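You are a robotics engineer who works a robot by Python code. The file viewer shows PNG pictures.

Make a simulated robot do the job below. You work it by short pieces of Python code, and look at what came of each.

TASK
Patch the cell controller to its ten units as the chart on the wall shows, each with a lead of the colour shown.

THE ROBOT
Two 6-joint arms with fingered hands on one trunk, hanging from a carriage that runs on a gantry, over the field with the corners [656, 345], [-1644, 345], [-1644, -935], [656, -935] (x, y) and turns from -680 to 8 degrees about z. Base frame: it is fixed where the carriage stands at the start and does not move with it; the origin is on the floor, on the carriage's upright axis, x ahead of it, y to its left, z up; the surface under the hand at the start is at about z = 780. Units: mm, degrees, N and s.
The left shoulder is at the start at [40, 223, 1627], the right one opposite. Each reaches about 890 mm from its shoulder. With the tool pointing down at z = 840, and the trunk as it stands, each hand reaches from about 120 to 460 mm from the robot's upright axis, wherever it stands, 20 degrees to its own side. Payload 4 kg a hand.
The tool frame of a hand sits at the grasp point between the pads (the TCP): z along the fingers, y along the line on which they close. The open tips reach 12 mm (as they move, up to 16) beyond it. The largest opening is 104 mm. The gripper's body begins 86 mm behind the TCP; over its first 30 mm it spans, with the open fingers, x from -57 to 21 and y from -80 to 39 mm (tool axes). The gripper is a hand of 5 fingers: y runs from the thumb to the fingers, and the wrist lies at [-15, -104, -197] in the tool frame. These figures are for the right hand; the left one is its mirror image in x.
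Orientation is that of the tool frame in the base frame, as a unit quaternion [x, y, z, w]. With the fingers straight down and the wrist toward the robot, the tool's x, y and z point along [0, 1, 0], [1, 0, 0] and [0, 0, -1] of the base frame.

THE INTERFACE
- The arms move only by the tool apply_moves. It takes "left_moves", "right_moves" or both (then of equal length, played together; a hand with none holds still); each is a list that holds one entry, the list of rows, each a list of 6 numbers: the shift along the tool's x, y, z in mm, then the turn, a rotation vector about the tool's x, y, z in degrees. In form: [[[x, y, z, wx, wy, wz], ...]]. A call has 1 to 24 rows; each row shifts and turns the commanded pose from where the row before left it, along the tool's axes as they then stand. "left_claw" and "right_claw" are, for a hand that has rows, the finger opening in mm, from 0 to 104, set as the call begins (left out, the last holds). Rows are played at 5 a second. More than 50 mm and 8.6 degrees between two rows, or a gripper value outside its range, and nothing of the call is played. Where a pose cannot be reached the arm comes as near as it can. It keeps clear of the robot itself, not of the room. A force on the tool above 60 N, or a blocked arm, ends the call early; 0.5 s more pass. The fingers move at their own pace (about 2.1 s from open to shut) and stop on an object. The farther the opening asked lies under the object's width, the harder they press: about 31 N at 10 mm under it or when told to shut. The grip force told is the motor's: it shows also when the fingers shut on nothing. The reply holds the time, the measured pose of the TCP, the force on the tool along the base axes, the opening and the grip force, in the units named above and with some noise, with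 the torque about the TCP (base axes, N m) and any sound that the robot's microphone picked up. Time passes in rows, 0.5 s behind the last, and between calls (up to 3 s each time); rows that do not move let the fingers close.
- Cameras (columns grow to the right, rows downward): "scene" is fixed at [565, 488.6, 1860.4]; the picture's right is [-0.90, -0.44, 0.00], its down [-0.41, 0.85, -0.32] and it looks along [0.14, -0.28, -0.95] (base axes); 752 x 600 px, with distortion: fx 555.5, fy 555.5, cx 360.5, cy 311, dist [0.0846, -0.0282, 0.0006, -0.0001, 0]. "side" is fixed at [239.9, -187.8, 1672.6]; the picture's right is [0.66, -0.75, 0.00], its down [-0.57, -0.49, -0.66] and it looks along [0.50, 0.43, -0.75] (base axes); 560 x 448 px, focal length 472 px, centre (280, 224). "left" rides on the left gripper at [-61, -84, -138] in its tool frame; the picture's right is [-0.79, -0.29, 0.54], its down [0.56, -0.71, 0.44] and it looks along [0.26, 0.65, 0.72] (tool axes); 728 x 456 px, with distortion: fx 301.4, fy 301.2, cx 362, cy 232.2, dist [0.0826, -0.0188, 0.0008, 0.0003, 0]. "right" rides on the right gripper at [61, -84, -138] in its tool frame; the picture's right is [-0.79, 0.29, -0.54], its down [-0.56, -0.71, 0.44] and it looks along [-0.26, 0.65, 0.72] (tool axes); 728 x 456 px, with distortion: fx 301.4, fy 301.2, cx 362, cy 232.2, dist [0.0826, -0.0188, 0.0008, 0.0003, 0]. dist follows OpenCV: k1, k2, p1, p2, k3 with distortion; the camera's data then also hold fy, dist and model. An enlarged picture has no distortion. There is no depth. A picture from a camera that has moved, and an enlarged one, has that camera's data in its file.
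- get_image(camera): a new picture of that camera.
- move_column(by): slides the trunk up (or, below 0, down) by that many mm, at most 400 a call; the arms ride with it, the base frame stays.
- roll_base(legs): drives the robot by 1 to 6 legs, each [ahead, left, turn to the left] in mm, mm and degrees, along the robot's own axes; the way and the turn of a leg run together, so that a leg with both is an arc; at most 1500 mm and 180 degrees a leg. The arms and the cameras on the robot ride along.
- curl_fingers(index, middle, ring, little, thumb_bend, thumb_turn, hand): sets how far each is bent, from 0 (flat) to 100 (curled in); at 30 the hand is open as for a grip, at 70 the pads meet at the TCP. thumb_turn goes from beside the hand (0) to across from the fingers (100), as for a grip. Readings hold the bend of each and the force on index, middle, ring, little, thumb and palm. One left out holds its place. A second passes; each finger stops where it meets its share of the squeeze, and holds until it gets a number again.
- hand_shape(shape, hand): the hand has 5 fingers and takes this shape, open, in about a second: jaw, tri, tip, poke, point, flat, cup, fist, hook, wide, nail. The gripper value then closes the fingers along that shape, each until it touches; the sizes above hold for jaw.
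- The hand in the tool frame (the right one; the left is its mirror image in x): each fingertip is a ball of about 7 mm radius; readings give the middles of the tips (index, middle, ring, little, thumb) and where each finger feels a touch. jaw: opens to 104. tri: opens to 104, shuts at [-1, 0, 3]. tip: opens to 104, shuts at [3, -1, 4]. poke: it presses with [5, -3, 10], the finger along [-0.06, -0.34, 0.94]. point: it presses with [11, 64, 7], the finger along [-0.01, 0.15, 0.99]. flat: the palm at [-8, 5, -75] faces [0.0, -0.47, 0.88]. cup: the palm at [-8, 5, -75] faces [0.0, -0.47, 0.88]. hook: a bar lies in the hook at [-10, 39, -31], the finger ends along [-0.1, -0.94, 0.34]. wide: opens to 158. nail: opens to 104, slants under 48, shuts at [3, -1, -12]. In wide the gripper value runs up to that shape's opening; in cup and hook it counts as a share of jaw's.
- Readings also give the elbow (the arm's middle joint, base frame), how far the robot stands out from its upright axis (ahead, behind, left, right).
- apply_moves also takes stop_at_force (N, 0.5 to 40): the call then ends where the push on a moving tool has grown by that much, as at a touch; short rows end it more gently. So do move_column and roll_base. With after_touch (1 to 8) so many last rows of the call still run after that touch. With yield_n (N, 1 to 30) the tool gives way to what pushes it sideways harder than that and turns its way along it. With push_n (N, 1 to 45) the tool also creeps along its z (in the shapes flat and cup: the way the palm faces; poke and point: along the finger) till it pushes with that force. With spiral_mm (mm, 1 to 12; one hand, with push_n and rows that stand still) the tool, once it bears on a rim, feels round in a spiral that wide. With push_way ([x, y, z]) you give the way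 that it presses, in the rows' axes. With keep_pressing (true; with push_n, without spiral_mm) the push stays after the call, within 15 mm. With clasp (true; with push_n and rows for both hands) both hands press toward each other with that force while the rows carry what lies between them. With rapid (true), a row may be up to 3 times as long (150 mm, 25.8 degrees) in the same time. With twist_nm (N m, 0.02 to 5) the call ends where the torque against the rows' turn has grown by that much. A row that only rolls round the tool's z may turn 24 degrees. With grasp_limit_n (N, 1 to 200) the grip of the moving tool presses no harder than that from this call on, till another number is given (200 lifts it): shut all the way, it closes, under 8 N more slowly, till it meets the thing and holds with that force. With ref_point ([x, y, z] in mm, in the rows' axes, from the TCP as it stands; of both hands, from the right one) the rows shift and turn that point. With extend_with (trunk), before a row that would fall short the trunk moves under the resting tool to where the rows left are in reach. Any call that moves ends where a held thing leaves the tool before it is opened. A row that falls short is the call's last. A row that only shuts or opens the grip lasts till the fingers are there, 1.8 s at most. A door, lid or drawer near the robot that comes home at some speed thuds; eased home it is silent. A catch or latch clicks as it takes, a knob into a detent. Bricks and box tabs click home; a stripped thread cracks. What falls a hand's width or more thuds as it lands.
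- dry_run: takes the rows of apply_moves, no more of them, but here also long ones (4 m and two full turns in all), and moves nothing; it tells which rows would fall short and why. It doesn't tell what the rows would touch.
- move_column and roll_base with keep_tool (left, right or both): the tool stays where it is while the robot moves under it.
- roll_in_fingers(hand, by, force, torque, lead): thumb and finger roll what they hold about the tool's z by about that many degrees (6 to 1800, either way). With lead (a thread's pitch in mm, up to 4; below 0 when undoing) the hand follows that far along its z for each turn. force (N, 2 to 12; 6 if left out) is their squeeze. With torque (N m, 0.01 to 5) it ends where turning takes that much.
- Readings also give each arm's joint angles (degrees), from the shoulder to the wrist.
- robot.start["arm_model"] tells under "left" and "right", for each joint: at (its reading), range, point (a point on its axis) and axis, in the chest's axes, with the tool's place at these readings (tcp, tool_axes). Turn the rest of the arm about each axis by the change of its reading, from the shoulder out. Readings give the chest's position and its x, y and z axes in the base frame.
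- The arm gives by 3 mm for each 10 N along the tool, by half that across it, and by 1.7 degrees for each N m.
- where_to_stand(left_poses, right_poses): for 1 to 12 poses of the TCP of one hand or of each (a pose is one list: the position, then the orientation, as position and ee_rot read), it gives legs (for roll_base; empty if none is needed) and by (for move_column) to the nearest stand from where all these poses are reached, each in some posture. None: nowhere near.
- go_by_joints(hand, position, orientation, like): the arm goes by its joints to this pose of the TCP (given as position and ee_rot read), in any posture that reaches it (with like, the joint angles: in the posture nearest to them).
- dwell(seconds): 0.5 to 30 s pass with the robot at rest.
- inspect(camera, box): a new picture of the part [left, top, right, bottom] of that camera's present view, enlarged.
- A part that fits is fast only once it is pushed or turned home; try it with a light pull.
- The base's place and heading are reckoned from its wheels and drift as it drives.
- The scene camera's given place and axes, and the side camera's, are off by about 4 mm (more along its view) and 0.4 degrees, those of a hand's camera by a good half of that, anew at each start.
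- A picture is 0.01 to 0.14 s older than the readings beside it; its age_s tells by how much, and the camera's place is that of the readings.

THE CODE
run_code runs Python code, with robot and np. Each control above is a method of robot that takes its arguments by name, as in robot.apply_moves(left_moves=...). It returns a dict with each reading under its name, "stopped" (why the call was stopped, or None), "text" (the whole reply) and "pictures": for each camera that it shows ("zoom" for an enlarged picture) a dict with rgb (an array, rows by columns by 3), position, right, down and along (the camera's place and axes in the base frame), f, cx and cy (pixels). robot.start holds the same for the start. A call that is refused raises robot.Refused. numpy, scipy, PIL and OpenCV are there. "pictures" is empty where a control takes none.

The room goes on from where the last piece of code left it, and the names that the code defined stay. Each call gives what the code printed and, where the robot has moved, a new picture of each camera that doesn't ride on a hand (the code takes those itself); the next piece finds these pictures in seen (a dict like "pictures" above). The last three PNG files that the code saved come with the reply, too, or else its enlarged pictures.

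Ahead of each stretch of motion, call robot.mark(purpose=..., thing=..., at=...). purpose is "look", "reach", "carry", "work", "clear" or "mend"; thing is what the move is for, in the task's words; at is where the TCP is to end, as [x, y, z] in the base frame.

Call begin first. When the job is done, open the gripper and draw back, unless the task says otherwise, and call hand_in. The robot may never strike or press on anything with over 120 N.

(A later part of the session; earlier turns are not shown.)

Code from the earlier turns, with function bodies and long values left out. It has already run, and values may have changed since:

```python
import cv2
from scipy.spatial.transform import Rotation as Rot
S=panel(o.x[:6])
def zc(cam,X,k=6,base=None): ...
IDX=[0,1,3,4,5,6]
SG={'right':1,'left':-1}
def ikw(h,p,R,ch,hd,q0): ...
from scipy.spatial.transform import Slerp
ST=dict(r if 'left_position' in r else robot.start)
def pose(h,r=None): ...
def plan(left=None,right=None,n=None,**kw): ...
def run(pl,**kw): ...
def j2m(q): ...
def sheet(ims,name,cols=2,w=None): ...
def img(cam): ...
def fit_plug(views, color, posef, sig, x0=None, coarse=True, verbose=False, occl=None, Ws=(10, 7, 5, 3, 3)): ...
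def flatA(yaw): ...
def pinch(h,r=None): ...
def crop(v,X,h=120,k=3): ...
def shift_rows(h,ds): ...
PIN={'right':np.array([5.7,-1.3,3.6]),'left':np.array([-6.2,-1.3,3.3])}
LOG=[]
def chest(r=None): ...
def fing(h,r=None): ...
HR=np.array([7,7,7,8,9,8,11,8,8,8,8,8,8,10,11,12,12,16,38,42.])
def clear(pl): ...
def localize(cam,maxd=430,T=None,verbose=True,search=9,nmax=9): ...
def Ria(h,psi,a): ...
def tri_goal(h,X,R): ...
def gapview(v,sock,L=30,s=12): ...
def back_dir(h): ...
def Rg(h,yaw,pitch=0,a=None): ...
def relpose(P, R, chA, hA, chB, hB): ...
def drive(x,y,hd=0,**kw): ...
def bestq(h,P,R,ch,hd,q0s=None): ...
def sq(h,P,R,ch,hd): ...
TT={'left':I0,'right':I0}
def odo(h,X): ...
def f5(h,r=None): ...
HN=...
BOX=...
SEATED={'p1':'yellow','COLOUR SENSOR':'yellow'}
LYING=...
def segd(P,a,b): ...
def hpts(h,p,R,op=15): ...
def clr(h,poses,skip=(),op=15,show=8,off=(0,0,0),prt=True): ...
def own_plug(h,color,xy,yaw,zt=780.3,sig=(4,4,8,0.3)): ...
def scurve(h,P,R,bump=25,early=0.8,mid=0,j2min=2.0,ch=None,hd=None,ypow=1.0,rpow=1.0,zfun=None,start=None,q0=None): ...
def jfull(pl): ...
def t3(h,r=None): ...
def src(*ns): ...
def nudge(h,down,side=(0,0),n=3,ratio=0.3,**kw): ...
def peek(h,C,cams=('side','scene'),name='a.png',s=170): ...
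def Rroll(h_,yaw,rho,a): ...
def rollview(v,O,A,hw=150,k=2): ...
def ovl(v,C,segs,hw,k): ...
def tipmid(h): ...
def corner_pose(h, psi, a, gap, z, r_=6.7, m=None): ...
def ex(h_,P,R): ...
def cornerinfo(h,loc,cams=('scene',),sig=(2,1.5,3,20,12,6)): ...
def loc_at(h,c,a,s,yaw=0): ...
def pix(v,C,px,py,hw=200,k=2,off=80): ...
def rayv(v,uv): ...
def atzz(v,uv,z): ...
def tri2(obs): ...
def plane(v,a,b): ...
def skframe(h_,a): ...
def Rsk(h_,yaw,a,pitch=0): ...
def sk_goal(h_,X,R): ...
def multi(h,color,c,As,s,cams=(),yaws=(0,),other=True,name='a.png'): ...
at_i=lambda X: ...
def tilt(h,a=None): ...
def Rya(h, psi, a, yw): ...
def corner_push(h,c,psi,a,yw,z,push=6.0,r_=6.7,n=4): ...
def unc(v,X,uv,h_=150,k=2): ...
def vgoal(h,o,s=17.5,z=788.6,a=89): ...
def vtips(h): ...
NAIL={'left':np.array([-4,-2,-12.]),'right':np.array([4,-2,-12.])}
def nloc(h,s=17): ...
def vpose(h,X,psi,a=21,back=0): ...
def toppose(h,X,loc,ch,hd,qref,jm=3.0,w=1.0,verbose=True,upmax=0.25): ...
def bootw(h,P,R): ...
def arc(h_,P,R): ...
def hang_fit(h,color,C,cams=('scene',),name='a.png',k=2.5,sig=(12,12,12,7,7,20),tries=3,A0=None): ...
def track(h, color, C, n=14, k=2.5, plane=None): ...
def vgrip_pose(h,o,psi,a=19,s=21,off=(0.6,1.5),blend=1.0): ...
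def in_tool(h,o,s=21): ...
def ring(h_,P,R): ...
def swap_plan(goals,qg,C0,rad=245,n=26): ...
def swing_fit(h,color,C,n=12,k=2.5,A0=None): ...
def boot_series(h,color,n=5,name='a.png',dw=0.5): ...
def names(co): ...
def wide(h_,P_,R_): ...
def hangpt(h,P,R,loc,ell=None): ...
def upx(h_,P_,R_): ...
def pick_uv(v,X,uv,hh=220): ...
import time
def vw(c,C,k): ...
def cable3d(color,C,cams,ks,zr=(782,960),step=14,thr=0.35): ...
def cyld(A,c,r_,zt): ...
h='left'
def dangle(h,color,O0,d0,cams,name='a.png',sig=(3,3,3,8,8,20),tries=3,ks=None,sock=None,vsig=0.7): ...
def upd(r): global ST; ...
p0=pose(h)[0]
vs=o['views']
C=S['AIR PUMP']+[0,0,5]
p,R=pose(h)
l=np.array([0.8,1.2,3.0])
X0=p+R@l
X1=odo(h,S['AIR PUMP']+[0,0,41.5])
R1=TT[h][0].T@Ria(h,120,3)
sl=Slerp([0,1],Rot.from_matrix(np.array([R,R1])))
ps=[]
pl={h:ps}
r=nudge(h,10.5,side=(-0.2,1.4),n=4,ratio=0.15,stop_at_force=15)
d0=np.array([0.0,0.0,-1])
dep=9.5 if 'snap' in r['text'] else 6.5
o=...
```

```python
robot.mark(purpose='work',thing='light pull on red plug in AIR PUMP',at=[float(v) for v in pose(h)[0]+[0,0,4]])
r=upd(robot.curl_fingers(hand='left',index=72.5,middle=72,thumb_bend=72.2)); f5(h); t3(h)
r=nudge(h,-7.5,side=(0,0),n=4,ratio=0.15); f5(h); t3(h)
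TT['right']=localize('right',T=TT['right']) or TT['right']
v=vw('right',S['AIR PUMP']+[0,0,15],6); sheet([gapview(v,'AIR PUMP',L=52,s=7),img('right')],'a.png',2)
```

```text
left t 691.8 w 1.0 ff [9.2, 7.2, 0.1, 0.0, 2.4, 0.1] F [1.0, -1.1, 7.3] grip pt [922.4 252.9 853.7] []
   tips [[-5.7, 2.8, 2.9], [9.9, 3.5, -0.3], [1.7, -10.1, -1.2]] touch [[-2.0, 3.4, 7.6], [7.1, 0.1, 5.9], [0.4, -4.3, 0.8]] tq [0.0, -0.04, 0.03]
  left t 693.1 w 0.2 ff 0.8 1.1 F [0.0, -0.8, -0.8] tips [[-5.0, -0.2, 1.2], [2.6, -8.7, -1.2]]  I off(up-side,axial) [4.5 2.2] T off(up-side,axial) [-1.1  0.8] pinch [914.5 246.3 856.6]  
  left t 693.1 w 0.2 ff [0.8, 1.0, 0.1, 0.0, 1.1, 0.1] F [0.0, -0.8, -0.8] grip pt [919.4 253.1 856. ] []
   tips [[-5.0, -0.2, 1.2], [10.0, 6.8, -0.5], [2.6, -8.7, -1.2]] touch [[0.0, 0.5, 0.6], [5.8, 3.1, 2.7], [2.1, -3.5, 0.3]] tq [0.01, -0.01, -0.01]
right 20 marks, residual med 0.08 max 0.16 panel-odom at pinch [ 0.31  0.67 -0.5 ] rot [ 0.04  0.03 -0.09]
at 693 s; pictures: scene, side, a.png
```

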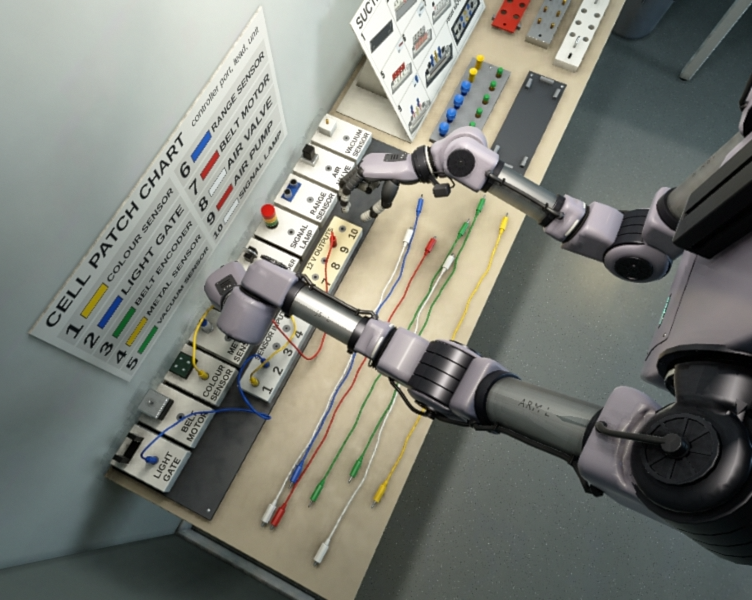

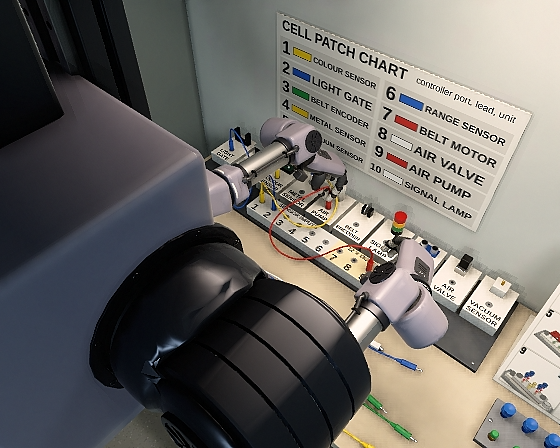

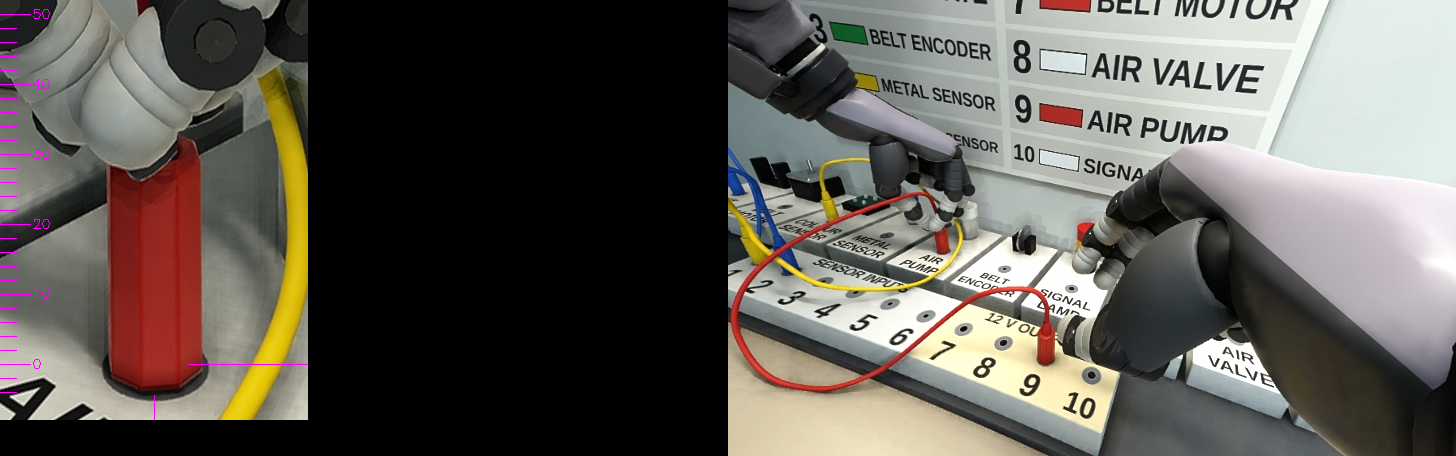

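```python
SEATED['AIR PUMP']='red'; print(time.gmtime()[3:5])
for L_ in LOG:
    for hh in ('left','right'):
        if L_.get(hh+'_shape') in ('fingers','tip') and L_[hh+'_finger forces'][0]>1.5 and L_[hh+'_finger forces'][1]<0.5 and (L_[hh+'_force'][2]>3 or L_[hh+'_finger forces'][4]>9):
            t=L_[hh+'_fingertips']; print(L_['time_s'],hh[0],L_[hh+'_shape'][:3],'F',L_[hh+'_force'],'ff',L_[hh+'_finger forces'][0],L_[hh+'_finger forces'][4],t[0],t[4],np.round(L_[hh+'_position']).astype(int).tolist())
print(LYING)
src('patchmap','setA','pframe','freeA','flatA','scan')
sheet([img('scene')],'a.png',1)
```

```text
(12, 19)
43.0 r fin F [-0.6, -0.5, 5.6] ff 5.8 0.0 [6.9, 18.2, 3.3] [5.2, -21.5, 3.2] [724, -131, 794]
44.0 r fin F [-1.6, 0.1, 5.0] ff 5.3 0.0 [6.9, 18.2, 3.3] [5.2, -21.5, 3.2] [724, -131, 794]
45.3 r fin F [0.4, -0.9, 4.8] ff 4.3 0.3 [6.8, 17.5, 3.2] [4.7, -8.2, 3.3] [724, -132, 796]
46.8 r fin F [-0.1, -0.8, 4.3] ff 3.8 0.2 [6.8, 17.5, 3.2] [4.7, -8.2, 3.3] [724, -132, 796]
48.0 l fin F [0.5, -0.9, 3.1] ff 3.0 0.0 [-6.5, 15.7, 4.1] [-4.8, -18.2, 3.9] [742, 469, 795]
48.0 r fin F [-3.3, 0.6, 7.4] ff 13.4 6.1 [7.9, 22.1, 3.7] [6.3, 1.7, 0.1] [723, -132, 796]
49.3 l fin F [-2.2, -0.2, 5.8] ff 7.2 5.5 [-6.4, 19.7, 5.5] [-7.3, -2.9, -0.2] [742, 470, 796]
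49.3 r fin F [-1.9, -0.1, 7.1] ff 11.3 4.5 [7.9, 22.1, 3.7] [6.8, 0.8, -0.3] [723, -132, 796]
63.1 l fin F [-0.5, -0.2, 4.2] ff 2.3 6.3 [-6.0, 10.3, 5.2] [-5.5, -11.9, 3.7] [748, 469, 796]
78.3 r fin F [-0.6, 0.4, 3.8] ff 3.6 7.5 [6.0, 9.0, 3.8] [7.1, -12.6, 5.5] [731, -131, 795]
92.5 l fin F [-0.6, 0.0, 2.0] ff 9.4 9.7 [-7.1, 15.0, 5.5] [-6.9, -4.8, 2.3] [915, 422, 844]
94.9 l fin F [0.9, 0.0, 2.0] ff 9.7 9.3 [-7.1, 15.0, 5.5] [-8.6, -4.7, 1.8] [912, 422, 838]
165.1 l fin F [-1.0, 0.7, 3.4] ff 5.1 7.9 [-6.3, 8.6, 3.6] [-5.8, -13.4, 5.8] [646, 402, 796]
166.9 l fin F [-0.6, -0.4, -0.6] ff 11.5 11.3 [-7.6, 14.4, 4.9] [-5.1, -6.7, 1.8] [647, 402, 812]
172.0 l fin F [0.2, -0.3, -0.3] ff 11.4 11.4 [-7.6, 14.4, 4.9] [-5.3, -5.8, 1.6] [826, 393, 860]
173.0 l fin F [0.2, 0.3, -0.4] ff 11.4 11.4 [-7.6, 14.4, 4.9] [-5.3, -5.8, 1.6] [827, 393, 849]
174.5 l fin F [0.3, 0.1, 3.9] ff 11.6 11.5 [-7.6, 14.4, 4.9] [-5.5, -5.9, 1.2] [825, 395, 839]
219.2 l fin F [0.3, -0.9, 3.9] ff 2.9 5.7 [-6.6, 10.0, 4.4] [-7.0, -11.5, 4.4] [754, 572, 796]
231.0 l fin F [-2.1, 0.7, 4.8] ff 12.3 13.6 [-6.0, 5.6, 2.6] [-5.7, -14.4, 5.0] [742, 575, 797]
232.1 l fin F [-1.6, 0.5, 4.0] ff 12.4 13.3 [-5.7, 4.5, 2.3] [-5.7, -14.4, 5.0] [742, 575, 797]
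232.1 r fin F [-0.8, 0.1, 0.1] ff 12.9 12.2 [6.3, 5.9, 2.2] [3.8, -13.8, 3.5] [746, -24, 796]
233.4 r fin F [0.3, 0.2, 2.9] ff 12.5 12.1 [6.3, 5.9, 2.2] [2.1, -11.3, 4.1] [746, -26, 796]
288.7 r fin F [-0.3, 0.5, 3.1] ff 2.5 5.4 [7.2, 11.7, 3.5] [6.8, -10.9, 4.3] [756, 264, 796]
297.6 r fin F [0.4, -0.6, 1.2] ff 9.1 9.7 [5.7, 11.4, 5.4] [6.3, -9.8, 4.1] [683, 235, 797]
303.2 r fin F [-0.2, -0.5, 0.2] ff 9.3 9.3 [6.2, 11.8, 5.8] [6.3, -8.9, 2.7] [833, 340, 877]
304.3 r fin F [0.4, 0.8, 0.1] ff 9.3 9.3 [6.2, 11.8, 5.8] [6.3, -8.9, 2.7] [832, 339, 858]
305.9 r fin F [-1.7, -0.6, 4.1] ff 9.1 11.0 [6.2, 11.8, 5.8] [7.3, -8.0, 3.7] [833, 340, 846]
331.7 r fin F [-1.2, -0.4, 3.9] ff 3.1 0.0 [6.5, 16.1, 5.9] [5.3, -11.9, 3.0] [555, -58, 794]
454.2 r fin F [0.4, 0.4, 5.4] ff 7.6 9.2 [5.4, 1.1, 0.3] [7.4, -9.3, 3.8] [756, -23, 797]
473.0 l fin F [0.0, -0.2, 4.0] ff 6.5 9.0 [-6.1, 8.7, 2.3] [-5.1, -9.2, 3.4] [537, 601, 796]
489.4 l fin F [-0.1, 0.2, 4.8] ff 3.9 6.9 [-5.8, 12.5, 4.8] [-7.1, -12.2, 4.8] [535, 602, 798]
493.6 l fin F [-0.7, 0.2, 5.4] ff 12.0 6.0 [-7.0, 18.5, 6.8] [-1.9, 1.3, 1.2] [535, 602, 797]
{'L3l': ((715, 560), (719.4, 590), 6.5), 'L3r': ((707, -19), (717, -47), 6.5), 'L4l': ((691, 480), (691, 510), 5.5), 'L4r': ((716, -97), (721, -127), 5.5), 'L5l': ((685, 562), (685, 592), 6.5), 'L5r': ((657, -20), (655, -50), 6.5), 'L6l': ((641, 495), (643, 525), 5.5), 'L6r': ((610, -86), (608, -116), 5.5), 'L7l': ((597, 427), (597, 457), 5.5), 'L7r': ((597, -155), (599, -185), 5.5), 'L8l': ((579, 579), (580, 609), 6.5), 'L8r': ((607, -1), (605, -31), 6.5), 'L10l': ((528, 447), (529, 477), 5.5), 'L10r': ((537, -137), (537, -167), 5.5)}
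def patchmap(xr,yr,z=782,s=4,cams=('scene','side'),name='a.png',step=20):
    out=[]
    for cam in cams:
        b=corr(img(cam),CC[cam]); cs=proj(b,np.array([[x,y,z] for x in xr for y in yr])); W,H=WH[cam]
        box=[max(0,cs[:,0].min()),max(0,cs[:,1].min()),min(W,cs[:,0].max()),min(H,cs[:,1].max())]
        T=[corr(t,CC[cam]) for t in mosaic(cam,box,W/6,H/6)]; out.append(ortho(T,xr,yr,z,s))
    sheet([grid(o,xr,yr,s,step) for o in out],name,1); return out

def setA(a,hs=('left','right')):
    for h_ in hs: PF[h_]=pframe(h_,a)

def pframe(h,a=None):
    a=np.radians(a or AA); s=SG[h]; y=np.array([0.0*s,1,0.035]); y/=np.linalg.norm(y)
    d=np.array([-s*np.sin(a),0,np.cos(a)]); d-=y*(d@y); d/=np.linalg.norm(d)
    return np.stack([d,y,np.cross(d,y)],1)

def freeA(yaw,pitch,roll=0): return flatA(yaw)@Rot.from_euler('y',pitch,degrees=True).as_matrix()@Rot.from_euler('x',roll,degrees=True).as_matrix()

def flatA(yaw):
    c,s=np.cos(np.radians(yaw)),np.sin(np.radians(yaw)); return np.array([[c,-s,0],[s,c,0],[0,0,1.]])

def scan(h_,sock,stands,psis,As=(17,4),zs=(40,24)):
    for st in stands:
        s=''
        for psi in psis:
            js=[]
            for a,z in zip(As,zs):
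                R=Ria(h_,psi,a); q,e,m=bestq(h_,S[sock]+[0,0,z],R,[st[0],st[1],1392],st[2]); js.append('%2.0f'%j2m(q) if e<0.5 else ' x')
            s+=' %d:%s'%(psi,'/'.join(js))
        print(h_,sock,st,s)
at 693 s; pictures: a.png
```

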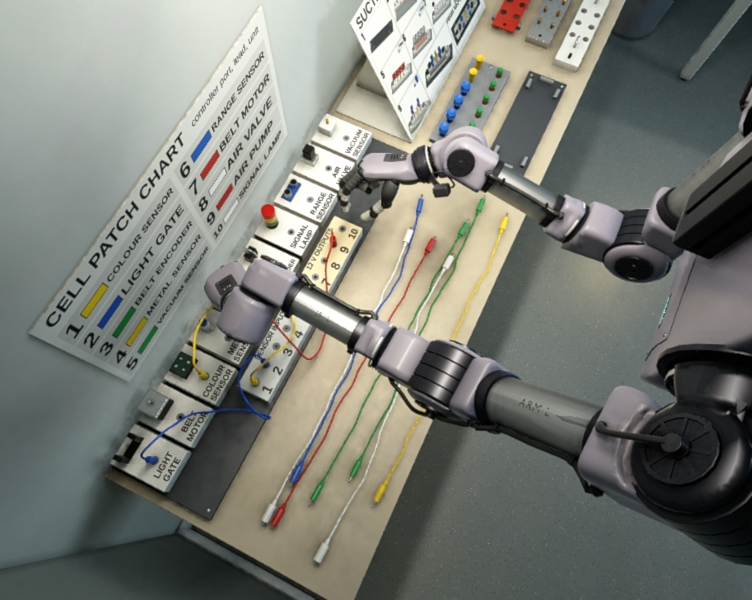

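```python
def lying(name,color,views=('scene',),show=False):
    a,b,r_=LYING[name]; a=np.array(a,float); b=np.array(b,float); yaw=np.degrees(np.arctan2(*(b-a)[::-1])); O0=np.r_[b,780.3+r_]; C=O0-flatA(yaw)[:,0]*17
    vs=[vw(c,C,6 if c not in SG else 4) for c in views]; best=None
    for dx,dy,dw in ((0,0,0),(6,0,0),(-6,0,0),(0,8,0),(0,-8,0),(4,0,-15),(-4,0,15)):
        def f(x,i):
            A=flatA(yaw+dw+x[2]); O=C+[dx+x[0],dy+x[1],x[3]]+A[:,0]*17
            if i>0: O=O+vs[i]['right']*x[2+2*i]+vs[i]['down']*x[3+2*i]
            return O,A
        o=fit_plug(vs,color,f,[4,4,8,0.3]+[1.0]*(2*len(vs)-2)); o['O'],o['A']=f(o['x'],0); o['yaw']=yaw+dw+o['x'][2]; sc=sum(q[0]/q[1] for q in o['q'])
        if best is None or sc>best[0]: best=(sc,o)
        if sc>0.7*len(vs): break
    o=best[1]; print(name,'front',o['O'][:2].round(1),'yaw %.1f'%o['yaw'],o['q']); return o
LC={'L3':'white','L4':'blue','L5':'red','L6':'green','L7':'green','L8':'white','L10':'yellow'}
LY={}
for k in LYING:
    try: LY[k]=lying(k,LC[k[:-1]])
    except Exception as e_: print(k,'fail',e_)
sheet([cv2.resize(LY[k]['ov'][0],(240,240)) for k in LY],'a.png',7)
```

```text
L3l front [703.  594.3] yaw 88.6 [(68, 97)]
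L3r front [708.8 -46.3] yaw -83.8 [(57, 69)]
L4l front [690.3 514. ] yaw 90.4 [(93, 101)]
L4r front [ 719.3 -124.2] yaw -76.1 [(65, 71)]
L5l front [685.5 592.1] yaw 87.4 [(65, 96)]
L5r front [655.8 -48.4] yaw -92.1 [(56, 70)]
L6l front [642.4 525.7] yaw 86.6 [(93, 99)]
L6r front [ 608.1 -114.2] yaw -94.0 [(62, 71)]
L7l front [596.6 457.4] yaw 88.1 [(84, 97)]
L7r front [ 598.5 -183. ] yaw -87.3 [(60, 69)]
L8l front [589.1 609.3] yaw 86.1 [(76, 99)]
L8r front [606.2 -28.6] yaw -93.6 [(54, 73)]
L10l front [539.3 476.5] yaw 84.7 [(81, 99)]
L10r front [ 538.  -163.9] yaw -84.3 [(57, 70)]
at 693 s; pictures: a.png
```

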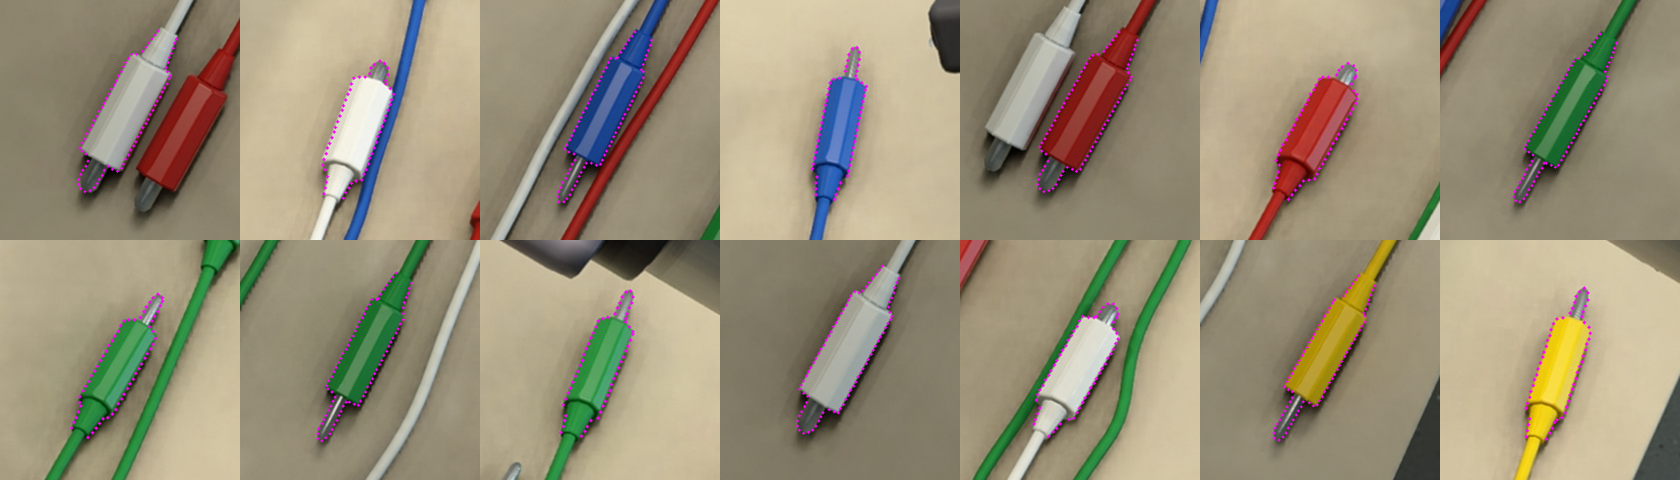

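```python
for L_ in LOG:
    for hh in ('left','right'):
        if L_.get(hh+'_shape')=='nail':
            t=L_[hh+'_fingertips']; print(L_['time_s'],hh[0],'w',L_[hh+'_gripper_width'],'F',L_[hh+'_force'][2],'ff',L_[hh+'_finger forces'][0],L_[hh+'_finger forces'][4],t[0],t[4],t[1],np.round(L_[hh+'_position'],1).tolist(),np.round(L_[hh+'_joint angles']).astype(int)[IDX].tolist(),np.round(L_['chest position'][:2]).astype(int).tolist())
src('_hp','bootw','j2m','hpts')
print(HN,HR)
sheet([img('side')],'a.png',1)
```

```text
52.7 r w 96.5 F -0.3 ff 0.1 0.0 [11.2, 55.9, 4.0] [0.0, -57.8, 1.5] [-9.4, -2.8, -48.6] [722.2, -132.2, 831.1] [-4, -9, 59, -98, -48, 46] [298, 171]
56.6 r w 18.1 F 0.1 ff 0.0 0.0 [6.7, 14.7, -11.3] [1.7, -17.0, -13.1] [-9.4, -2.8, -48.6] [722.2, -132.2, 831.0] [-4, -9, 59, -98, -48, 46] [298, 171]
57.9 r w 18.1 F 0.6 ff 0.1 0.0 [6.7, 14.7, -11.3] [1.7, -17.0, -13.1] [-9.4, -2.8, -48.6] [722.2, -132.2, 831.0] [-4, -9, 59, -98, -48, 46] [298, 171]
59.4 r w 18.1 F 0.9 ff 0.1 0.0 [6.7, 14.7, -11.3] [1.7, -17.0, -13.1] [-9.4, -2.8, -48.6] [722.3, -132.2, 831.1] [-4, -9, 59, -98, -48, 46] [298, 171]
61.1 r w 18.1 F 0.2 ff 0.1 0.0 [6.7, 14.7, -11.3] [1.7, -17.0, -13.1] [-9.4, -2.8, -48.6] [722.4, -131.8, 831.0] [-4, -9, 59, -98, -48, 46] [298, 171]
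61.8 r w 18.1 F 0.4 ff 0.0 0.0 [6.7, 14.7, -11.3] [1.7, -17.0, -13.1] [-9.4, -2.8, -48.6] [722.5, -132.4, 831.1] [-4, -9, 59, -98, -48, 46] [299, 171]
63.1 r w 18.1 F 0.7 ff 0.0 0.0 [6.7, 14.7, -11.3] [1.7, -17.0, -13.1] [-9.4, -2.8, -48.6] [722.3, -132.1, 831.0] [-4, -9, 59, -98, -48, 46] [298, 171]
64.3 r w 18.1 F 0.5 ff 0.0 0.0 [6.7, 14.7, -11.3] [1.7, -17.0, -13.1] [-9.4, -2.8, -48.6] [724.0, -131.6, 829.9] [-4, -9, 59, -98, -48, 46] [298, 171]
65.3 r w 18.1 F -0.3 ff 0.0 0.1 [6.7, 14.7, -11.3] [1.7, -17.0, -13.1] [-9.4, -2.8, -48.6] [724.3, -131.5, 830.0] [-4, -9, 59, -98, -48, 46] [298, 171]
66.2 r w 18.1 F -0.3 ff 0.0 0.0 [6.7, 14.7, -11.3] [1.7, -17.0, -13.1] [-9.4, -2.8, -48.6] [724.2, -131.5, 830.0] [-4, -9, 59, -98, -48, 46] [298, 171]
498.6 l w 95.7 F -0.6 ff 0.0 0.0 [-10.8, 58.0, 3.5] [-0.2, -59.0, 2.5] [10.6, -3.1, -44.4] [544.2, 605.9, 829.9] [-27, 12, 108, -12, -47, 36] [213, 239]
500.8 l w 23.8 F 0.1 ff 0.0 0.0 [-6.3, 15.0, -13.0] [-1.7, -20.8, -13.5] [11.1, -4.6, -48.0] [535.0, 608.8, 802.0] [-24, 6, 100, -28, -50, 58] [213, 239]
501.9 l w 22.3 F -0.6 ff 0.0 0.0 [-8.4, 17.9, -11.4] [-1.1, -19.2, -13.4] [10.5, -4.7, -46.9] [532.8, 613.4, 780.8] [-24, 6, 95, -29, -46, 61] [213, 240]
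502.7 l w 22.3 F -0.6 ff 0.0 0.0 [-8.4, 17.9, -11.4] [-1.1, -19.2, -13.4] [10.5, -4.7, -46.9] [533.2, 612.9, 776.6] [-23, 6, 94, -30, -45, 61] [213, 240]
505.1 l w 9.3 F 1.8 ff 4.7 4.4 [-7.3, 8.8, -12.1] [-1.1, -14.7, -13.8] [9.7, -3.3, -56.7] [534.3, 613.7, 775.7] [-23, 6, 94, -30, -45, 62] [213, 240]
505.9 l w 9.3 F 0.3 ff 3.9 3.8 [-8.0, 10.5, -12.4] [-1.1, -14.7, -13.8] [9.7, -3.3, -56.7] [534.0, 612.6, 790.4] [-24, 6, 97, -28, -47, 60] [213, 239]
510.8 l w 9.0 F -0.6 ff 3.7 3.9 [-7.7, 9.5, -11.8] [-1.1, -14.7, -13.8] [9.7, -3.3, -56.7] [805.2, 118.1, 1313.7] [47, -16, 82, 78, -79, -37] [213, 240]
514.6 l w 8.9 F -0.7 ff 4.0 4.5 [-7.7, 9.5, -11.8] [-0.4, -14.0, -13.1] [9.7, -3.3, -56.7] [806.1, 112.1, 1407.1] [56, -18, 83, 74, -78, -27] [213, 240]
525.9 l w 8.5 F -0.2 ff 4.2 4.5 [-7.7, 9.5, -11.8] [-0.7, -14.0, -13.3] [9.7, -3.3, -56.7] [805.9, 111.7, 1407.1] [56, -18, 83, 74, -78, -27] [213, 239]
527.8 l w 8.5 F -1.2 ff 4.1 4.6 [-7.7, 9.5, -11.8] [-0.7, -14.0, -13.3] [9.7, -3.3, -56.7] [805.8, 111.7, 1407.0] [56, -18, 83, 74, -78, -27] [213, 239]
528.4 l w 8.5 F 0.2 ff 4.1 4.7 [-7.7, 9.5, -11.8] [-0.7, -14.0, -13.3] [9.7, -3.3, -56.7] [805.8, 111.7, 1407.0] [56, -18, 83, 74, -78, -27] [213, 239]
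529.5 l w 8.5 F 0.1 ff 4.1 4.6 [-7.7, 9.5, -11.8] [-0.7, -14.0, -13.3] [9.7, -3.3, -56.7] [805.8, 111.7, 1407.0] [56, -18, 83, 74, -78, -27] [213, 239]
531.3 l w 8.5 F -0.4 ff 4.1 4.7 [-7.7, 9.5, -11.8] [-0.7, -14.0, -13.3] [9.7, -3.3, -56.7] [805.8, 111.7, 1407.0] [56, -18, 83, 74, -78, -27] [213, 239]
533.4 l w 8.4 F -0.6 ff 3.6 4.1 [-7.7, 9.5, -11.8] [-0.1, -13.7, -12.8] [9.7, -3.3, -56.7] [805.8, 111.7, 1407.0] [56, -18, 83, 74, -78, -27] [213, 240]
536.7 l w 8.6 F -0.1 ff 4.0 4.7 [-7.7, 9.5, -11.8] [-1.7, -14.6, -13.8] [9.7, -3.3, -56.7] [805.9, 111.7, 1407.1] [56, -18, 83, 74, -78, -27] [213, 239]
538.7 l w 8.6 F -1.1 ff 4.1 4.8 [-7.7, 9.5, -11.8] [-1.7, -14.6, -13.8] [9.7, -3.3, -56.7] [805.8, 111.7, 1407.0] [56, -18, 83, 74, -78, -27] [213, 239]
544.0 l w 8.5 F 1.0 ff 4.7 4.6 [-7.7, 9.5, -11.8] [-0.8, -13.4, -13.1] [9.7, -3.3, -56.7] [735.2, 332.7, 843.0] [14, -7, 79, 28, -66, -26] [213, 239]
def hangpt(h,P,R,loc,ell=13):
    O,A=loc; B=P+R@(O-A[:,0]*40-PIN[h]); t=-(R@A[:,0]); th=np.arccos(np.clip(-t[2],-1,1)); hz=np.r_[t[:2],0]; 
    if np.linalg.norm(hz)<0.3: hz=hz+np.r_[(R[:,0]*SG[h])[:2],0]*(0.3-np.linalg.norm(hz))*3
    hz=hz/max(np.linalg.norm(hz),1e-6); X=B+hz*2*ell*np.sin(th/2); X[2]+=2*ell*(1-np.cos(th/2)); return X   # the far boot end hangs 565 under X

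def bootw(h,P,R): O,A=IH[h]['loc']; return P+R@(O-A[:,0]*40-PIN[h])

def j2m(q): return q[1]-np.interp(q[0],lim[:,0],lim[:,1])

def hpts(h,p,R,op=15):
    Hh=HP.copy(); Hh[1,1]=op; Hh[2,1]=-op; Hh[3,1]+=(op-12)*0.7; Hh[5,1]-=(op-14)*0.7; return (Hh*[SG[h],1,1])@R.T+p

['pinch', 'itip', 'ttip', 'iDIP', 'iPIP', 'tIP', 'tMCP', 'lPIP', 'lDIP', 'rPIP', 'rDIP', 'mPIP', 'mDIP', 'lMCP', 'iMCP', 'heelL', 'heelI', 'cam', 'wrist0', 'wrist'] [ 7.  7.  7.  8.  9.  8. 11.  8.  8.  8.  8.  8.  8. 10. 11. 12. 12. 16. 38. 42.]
at 693 s; pictures: a.png
```

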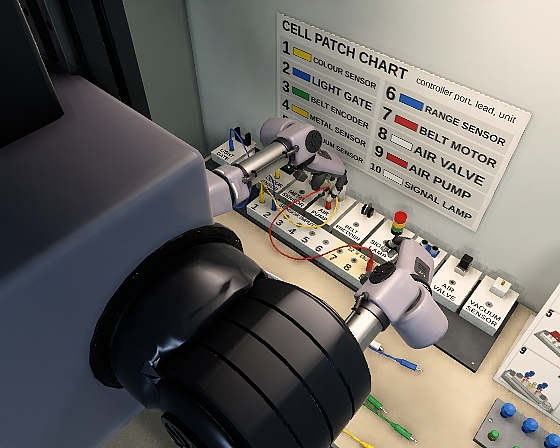

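```python
BOX.pop('dPUMP',None); BOX.pop('dMET',None); BOX.pop('dLAMP',None)
CYL={'cPUMP':((970.5,251),13,862),'cPUMPn':((970.5,251),2.5,872),'cMET':((970.3,335),9,868),'cLAMP':((970,83),13.5,892)}
def clr(h,poses,skip=(),op=15,show=8,off=(0,0,0),prt=True):
    A=np.array([hpts(h,p,R,op) for p,R in poses])[:,1:]+off; rr=HR[1:]; res=[]
    def add(k,D):
        if k in skip: return
        D=D-rr; i,j=np.unravel_index(D.argmin(),D.shape); res.append((D[i,j],k,HN[j+1],i))
    for k,(a,b) in BOX.items(): add(k,np.linalg.norm(np.maximum(np.maximum(np.array(a)-A,A-np.array(b)),0),axis=-1))
    for k,(c,r_,zt) in CYL.items(): add(k,cyld(A,np.array(c),r_,zt))
    for k in SEATED: add(k,np.minimum(segd(A,S[k],S[k]+[0,0,26])-6.5,segd(A,S[k],S[k]+[0,0,44])-3))
    for k,(a,b,r_) in LYING.items(): add(k,segd(A,list(a)+[780+r_],list(b)+[780+r_])-r_)
    res.sort()
    if prt: print('  ',h,'clear:',', '.join('%s/%s %.0f @%d'%(k,n,d,i) for d,k,n,i in res if d<show) or '>%d'%show)
    return res[0]
for k,o in LY.items(): LYING[k]=(tuple(o['O'][:2]-o['A'][:2,0]*30),tuple(o['O'][:2]),LYING[k][2])
def nailpose(h,o,zt=788.5,s=17):
    R=Rg(h,o['yaw'],0,90); X=np.r_[(o['O']-o['A'][:,0]*s)[:2],zt]; return X-R@(NAIL[h]+[0,0,-0.7])+R@PIN[h],R
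def sockscan(h,sock,psis,stands,a=10):
    for psi in psis:
        R=Ria(h,psi,a); P=tri_goal(h,S[sock]+[0,0,21],R); c=min(clr(h,[(P-R@PIN[h],R)],op=op,prt=False,skip=(sock,'units','ctrl')) for op in (9,17)); s=''
        for st in stands:
            ch=np.array([st[0],st[1],1392.5]); q,e,m=bestq(h,P,R,ch,0); q2=ikw(h,P+[0,0,50]-R@PIN[h],R,ch,0,q)[0]; s+=' (%d,%d):%s'%(st[0],st[1],'j%.0f/e%.0f'%(min(j2m(q),j2m(q2)),q[3]) if e<0.5 else 'x')
        print(h,sock,psi,'%s/%s %.0f'%(c[1],c[2],c[0]),s)
sockscan('left','METAL SENSOR',(60,100,115,130),((285,205),(310,205),(310,240),(330,260)))
sockscan('right','p4',(90,105,120,135),((213,400),(250,400),(285,380),(310,360)))
for B in ((200,230),(150,230),(230,240)):
    ch=np.array([B[0],B[1],1392.5]); P,R=nailpose('left',LY['L10l']); print(B,'pick',sq('left',P,R,ch,0),'low right',[sq('right',*vpose('right',[545,B[1]-115,850],psi,19)[:2],ch,0) for psi in (112,130)])
    toppose('left',[545,B[1]-115,1420],nloc('left'),ch,0,[56,-18,0,83,74,-78,-27])
sheet([zc('scene',np.array([870,300,820.]),3.5)],'a.png',1)
```

```text
left METAL SENSOR 60 cMET/iDIP 4  (285,205):j-5/e47 (310,205):j-8/e56 (310,240):j-11/e52 (330,260):x
left METAL SENSOR 100 cMET/iPIP 2  (285,205):j4/e55 (310,205):j2/e64 (310,240):j-2/e62 (330,260):j-7/e66
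left METAL SENSOR 115 cMET/mPIP 1  (285,205):j9/e51 (310,205):j7/e61 (310,240):j3/e59 (330,260):j-2/e64
left METAL SENSOR 130 cMET/rPIP -4  (285,205):j14/e39 (310,205):j11/e53 (310,240):j8/e52 (330,260):j3/e59
right p4 90 plate/itip 45  (213,400):j-1/e62 (250,400):j-4/e72 (285,380):j-8/e79 (310,360):j-12/e83
right p4 105 plate/itip 45  (213,400):j4/e61 (250,400):j1/e72 (285,380):j-4/e80 (310,360):j-8/e84
right p4 120 AIR PUMP/lPIP 41  (213,400):j9/e56 (250,400):j6/e69 (285,380):j1/e78 (310,360):j-3/e83
right p4 135 AIR PUMP/lPIP 31  (213,400):j14/e45 (250,400):j10/e62 (285,380):j5/e72 (310,360):j1/e78
(200, 230) pick [-23  -5 102   2 -40 -10] e0 j6 low right ['[-18 -11 115  22 -68 -25] e0 j-1', '[-13  -6 112  32 -80 -36] e0 j5']
top left [  40.  -18.  112.  125. -110. -147.] j2 1.3 pinch [ 540.  155. 1443.] hang [ 558.  147. 1423.] pin dir [-0.37  0.6   0.71] index side [ 0.37 -0.6  -0.71] z [-0.31 -0.8   0.51] wrist [ 642.  291. 1411.] cost 295.3
(150, 230) pick [-15  -4  96   1 -42  -9] e0 j7 low right ['[-10 -10 108  22 -69 -22] e0 j1', '[ -4  -5 104  33 -80 -35] e0 j6']
top left [  44.  -18.   99.  124. -105. -139.] j2 2.4 pinch [ 544.  134. 1445.] hang [ 552.  129. 1421.] pin dir [-0.11  0.51  0.85] index side [ 0.11 -0.51 -0.85] z [-0.2  -0.85  0.49] wrist [ 642.  269. 1400.] cost 69.5
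(230, 240) pick [-27  -7 105   1 -39 -11] e0 j3 low right ['[-23 -12 119  23 -68 -27] e0 j-2', '[-17  -7 116  32 -79 -37] e0 j4']
top left [  38.  -18.  120.  125. -110. -145.] j2 0.6 pinch [ 539.  175. 1444.] hang [ 561.  166. 1425.] pin dir [-0.45  0.59  0.67] index side [ 0.45 -0.59 -0.67] z [-0.33 -0.81  0.49] wrist [ 640.  313. 1420.] cost 487.5
at 693 s; pictures: a.png
```

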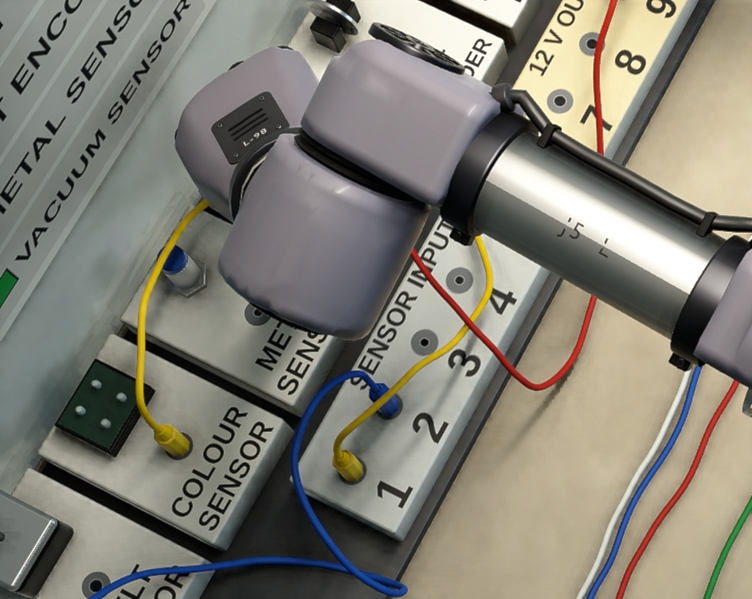

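```python
ch,hd=chest(); B0=np.array([60,235,1392.5]); h='left'
P,R=nailpose(h,LY['L10l']); print('pick',sq(h,P,R,B0,0))
ST1=np.array([548,B0[1]-115,850]); print('low right',[sq('right',*vpose('right',ST1,psi,19)[:2],B0,0) for psi in (112,125)])
PT,RT,qT=toppose('left',[ST1[0],ST1[1],1440],nloc('left'),B0,0,[56,-18,0,83,74,-78,-27])
PLa,RLa=relpose(P+[0,0,150],R,B0,0,ch,hd)
PW,RW,u=vpose('right',ST1+[-10,-130,85],112,19); print('wait',sq('right',PW,RW,B0,0)); PRa,RRa=relpose(PW,RW,B0,0,ch,hd); print(PLa.round(0),PRa.round(0))
def release_path(h,goal,back=25,up=55,bump=18,n=None):
    b=back_dir(h); P=pinch(h); p0,R=pose(h); w=[(P+b*back*0.35+[0,0,up*0.3],R),(P+b*back+[0,0,up],R)]
    if goal is not None: w+=scurve(h,*goal,bump=bump,start=w[-1])[2:]
    return w
pl=plan(left=release_path('left',(PLa,RLa),bump=30),right=scurve('right',PRa,RRa,bump=10))
for k in pl: pl[k]=[pose(k)]*2+pl[k]
jfull(pl); clear(pl); clr('left',pl['left'],op=20,show=15); clr('right',pl['right'],op=24,show=25)
print(np.array([p+R@PIN['left'] for p,R in pl['left']]).round(0).tolist())
sheet([vw('right',S['AIR PUMP']+[0,0,50],3)],'a.png',1)
```

```text
pick [  0  -4  82   0 -43  -7] e0 j7
low right ['[  5  -8  92  23 -67 -20] e0 j4', '[  9  -5  88  31 -74 -31] e0 j7']
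top left [ 57. -18.  80.  94. -86. -39.] j2 3.0 pinch [ 582.   95. 1426.] hang [ 548.  120. 1440.] pin dir [ 0.96 -0.28 -0.06] index side [-0.96  0.28  0.06] z [-0.28 -0.89 -0.37] wrist [ 650.  254. 1417.] cost 0.0
wait [  3  16 107  43 -76  -9] e0 j28
[762. 342. 923.] [ 757. -118.  938.]
  left 10 rows; end q [  0.  -7. 109.  -2. -71.  -8.] j2 margin 4.4 err 0.0 min|q6| 55 max joint step 12 row max 37 mm 4.9 deg
  right 10 rows; end q [  3.  16. 107.  43. -76.  -9.] j2 margin 2.7 err 0.0 min|q6| 49 max joint step 5 row max 23 mm 4.0 deg
  left lowest 849 lowest over panel 849 max x 984 y 218..416
  right lowest 915 lowest over panel 919 max x 836 y -279..47
  hands apart 200; pinch distance max 472
   left clear: AIR PUMP/itip 7 @0
   right clear: easel/heelL 12 @9
[[914.0, 246.0, 857.0], [914.0, 246.0, 857.0], [919.0, 254.0, 873.0], [927.0, 266.0, 907.0], [906.0, 278.0, 930.0], [875.0, 292.0, 944.0], [842.0, 306.0, 947.0], [809.0, 321.0, 940.0], [778.0, 335.0, 929.0], [762.0, 342.0, 923.0]]
at 693 s; pictures: a.png
```

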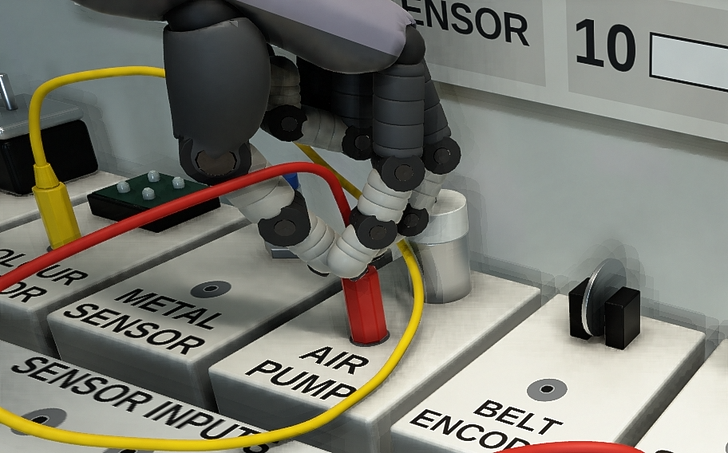

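```python
PW,RW,u=vpose('right',ST1+[-20,-105,85],112,19); PRa,RRa=relpose(PW,RW,B0,0,ch,hd)
pl=plan(left=release_path('left',(PLa,RLa),bump=30),right=scurve('right',PRa,RRa,bump=10),n=11)
for k in pl: pl[k]=[pose(k)]*2+pl[k]
jfull(pl); clr('right',pl['right'],op=24,show=40)
robot.mark(purpose='clear',thing='red plug in AIR PUMP',at=[float(v) for v in pl['left'][-1][0]])
r=run(pl,left_claw=20); f5('left')
P,R=nailpose('left',LY['L10l'])
robot.mark(purpose='reach',thing='yellow lead',at=[float(v) for v in P-R@PIN['left']])
r=drive(60,235,0); print(r['stopped'],chest())
r=upd(robot.hand_shape(shape='nail',hand='left'))
pl=plan(left=[(P+[0,0,26],R)],n=7); jfull(pl); r=run(pl,left_claw=21); fing('left')
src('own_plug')
o=own_plug('left','yellow',LY['L10l']['O'][:2],LY['L10l']['yaw'],sig=(6,6,6,0.3))
sheet(o['ov']+[cv2.resize(zc('side',np.array([880,200,830.]),3)['rgb'],(450,360))],'a.png',2)
```

```text
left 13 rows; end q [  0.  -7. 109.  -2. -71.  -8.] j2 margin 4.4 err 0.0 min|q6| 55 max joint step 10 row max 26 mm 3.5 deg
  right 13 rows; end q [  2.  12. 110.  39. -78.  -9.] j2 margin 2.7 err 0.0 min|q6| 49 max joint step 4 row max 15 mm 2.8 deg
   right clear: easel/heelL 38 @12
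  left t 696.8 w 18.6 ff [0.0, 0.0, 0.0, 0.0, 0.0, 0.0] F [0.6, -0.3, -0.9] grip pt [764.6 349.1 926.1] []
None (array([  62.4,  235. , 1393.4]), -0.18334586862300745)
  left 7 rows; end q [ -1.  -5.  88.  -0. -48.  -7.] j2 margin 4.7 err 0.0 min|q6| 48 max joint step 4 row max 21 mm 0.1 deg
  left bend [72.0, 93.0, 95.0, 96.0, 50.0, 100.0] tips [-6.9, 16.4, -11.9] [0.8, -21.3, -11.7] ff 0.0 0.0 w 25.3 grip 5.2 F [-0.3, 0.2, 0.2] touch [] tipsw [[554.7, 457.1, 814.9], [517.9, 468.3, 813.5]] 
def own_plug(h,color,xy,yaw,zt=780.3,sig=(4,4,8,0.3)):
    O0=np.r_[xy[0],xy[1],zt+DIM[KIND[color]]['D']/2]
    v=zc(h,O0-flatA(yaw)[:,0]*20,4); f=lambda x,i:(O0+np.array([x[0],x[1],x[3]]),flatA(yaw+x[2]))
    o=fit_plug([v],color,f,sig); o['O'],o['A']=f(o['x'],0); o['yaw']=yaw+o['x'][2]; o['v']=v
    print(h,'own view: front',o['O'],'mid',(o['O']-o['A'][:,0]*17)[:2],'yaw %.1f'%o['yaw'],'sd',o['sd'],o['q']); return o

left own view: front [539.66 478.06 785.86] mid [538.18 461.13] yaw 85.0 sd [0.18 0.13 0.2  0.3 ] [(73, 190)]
at 702 s; pictures: scene, side, a.png
```

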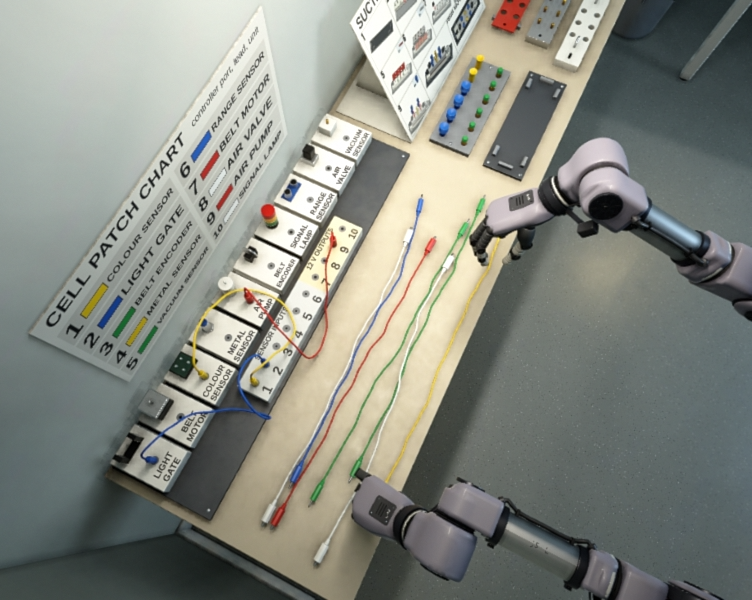

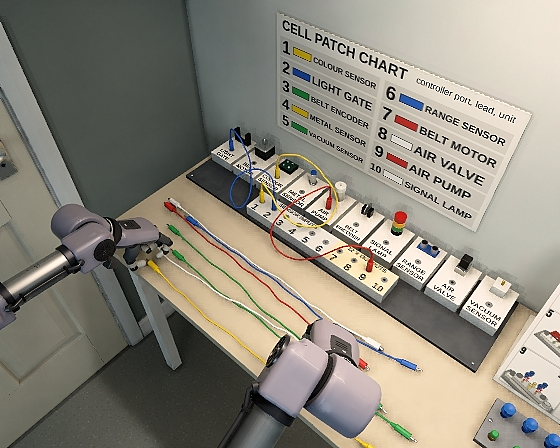

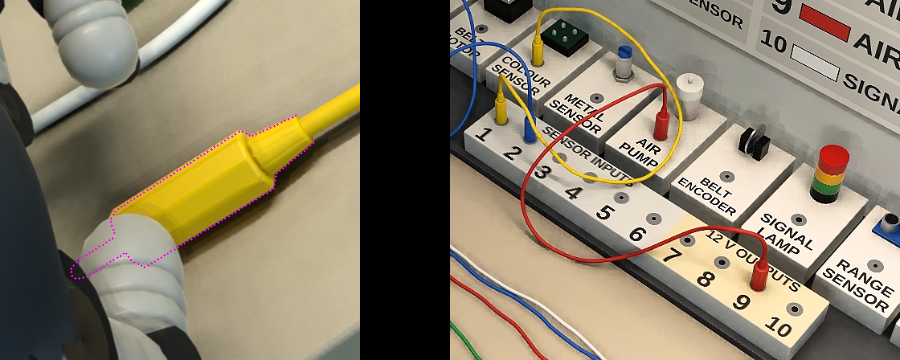

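```python
def nailpick(h,o,s=17,lift=True):
    p,R=pose(h); t=np.array(ST[h+'_fingertips'])[[0,4]]; m=t.mean(0); m[0]=NAIL[h][0]; m[1]=0.5*m[1]+0.5*NAIL[h][1]
    R1=Rg(h,o['yaw'],0,90); X=np.r_[(o['O']-o['A'][:,0]*s)[:2],791.5]; P=X-R1@m+R1@PIN[h]
    pl=plan(**{h:[(P+[0,0,8],R1),(P,R1)]},n=4); r=run(pl,stop_at_force=6); fing(h)
    r=upd(robot.apply_moves(**{h+'_moves':[[[0]*6]*2]},push_n=3)); fing(h)
    r=upd(robot.apply_moves(**{h+'_moves':[[[0]*6]*5],h+'_claw':0},push_n=3,grasp_limit_n=5)); fing(h)
    if lift and min(r[h+'_finger forces'][0],r[h+'_finger forces'][4])>2:
        r=upd(robot.apply_moves(**{h+'_moves':shift_rows(h,[[0,0,8]]*2)})); fing(h)
    return r
robot.mark(purpose='reach',thing='yellow lead',at=[538.,461.,777.])
r=nailpick('left',o)
C=pose('left')[0]+pose('left')[1]@NAIL['left']; vs=[zc('left',C,3),zc('side',C,6)]; sheet([crop(v,C,200,1) for v in vs],'a.png',2)
```

```text
left bend [72.0, 93.0, 95.0, 96.0, 50.0, 100.0] tips [-7.9, 16.2, -12.1] [0.0, -18.3, -12.7] ff 0.0 0.0 w 21.7 grip 0.1 F [0.8, 0.0, 0.5] touch [] tipsw [[557.3, 454.3, 791.6], [523.6, 465.1, 791.1]] 
  left bend [72.0, 93.0, 95.0, 96.0, 50.0, 100.0] tips [-7.9, 16.2, -12.1] [0.0, -18.3, -12.7] ff 0.0 0.0 w 21.7 grip 0.1 F [-0.6, 0.5, 0.2] touch [] tipsw [[556.7, 455.1, 789.6], [523.0, 465.9, 789.1]] 
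  left bend [75.0, 99.0, 100.0, 100.0, 50.0, 100.0] tips [-7.3, 7.9, -12.8] [-0.5, -13.4, -14.1] ff 4.1 5.1 w 8.8 grip 4.5 F [-0.4, -0.3, 3.4] touch [[-6.0, 3.3, -12.4], [-1.6, -8.1, -13.8]] tipsw [[550.7, 455.9, 788.0], [530.0, 464.5, 788.6]] 
  left bend [75.0, 99.0, 100.0, 100.0, 50.0, 100.0] tips [-7.3, 7.9, -12.8] [-0.5, -13.4, -14.2] ff 3.6 3.5 w 8.0 grip 5.1 F [-0.1, 0.2, 0.6] touch [[-6.6, 3.2, -12.4], [-1.2, -6.6, -13.7]] tipsw [[550.0, 455.7, 801.5], [529.3, 464.3, 802.2]]
at 708 s; pictures: scene, side, a.png
```

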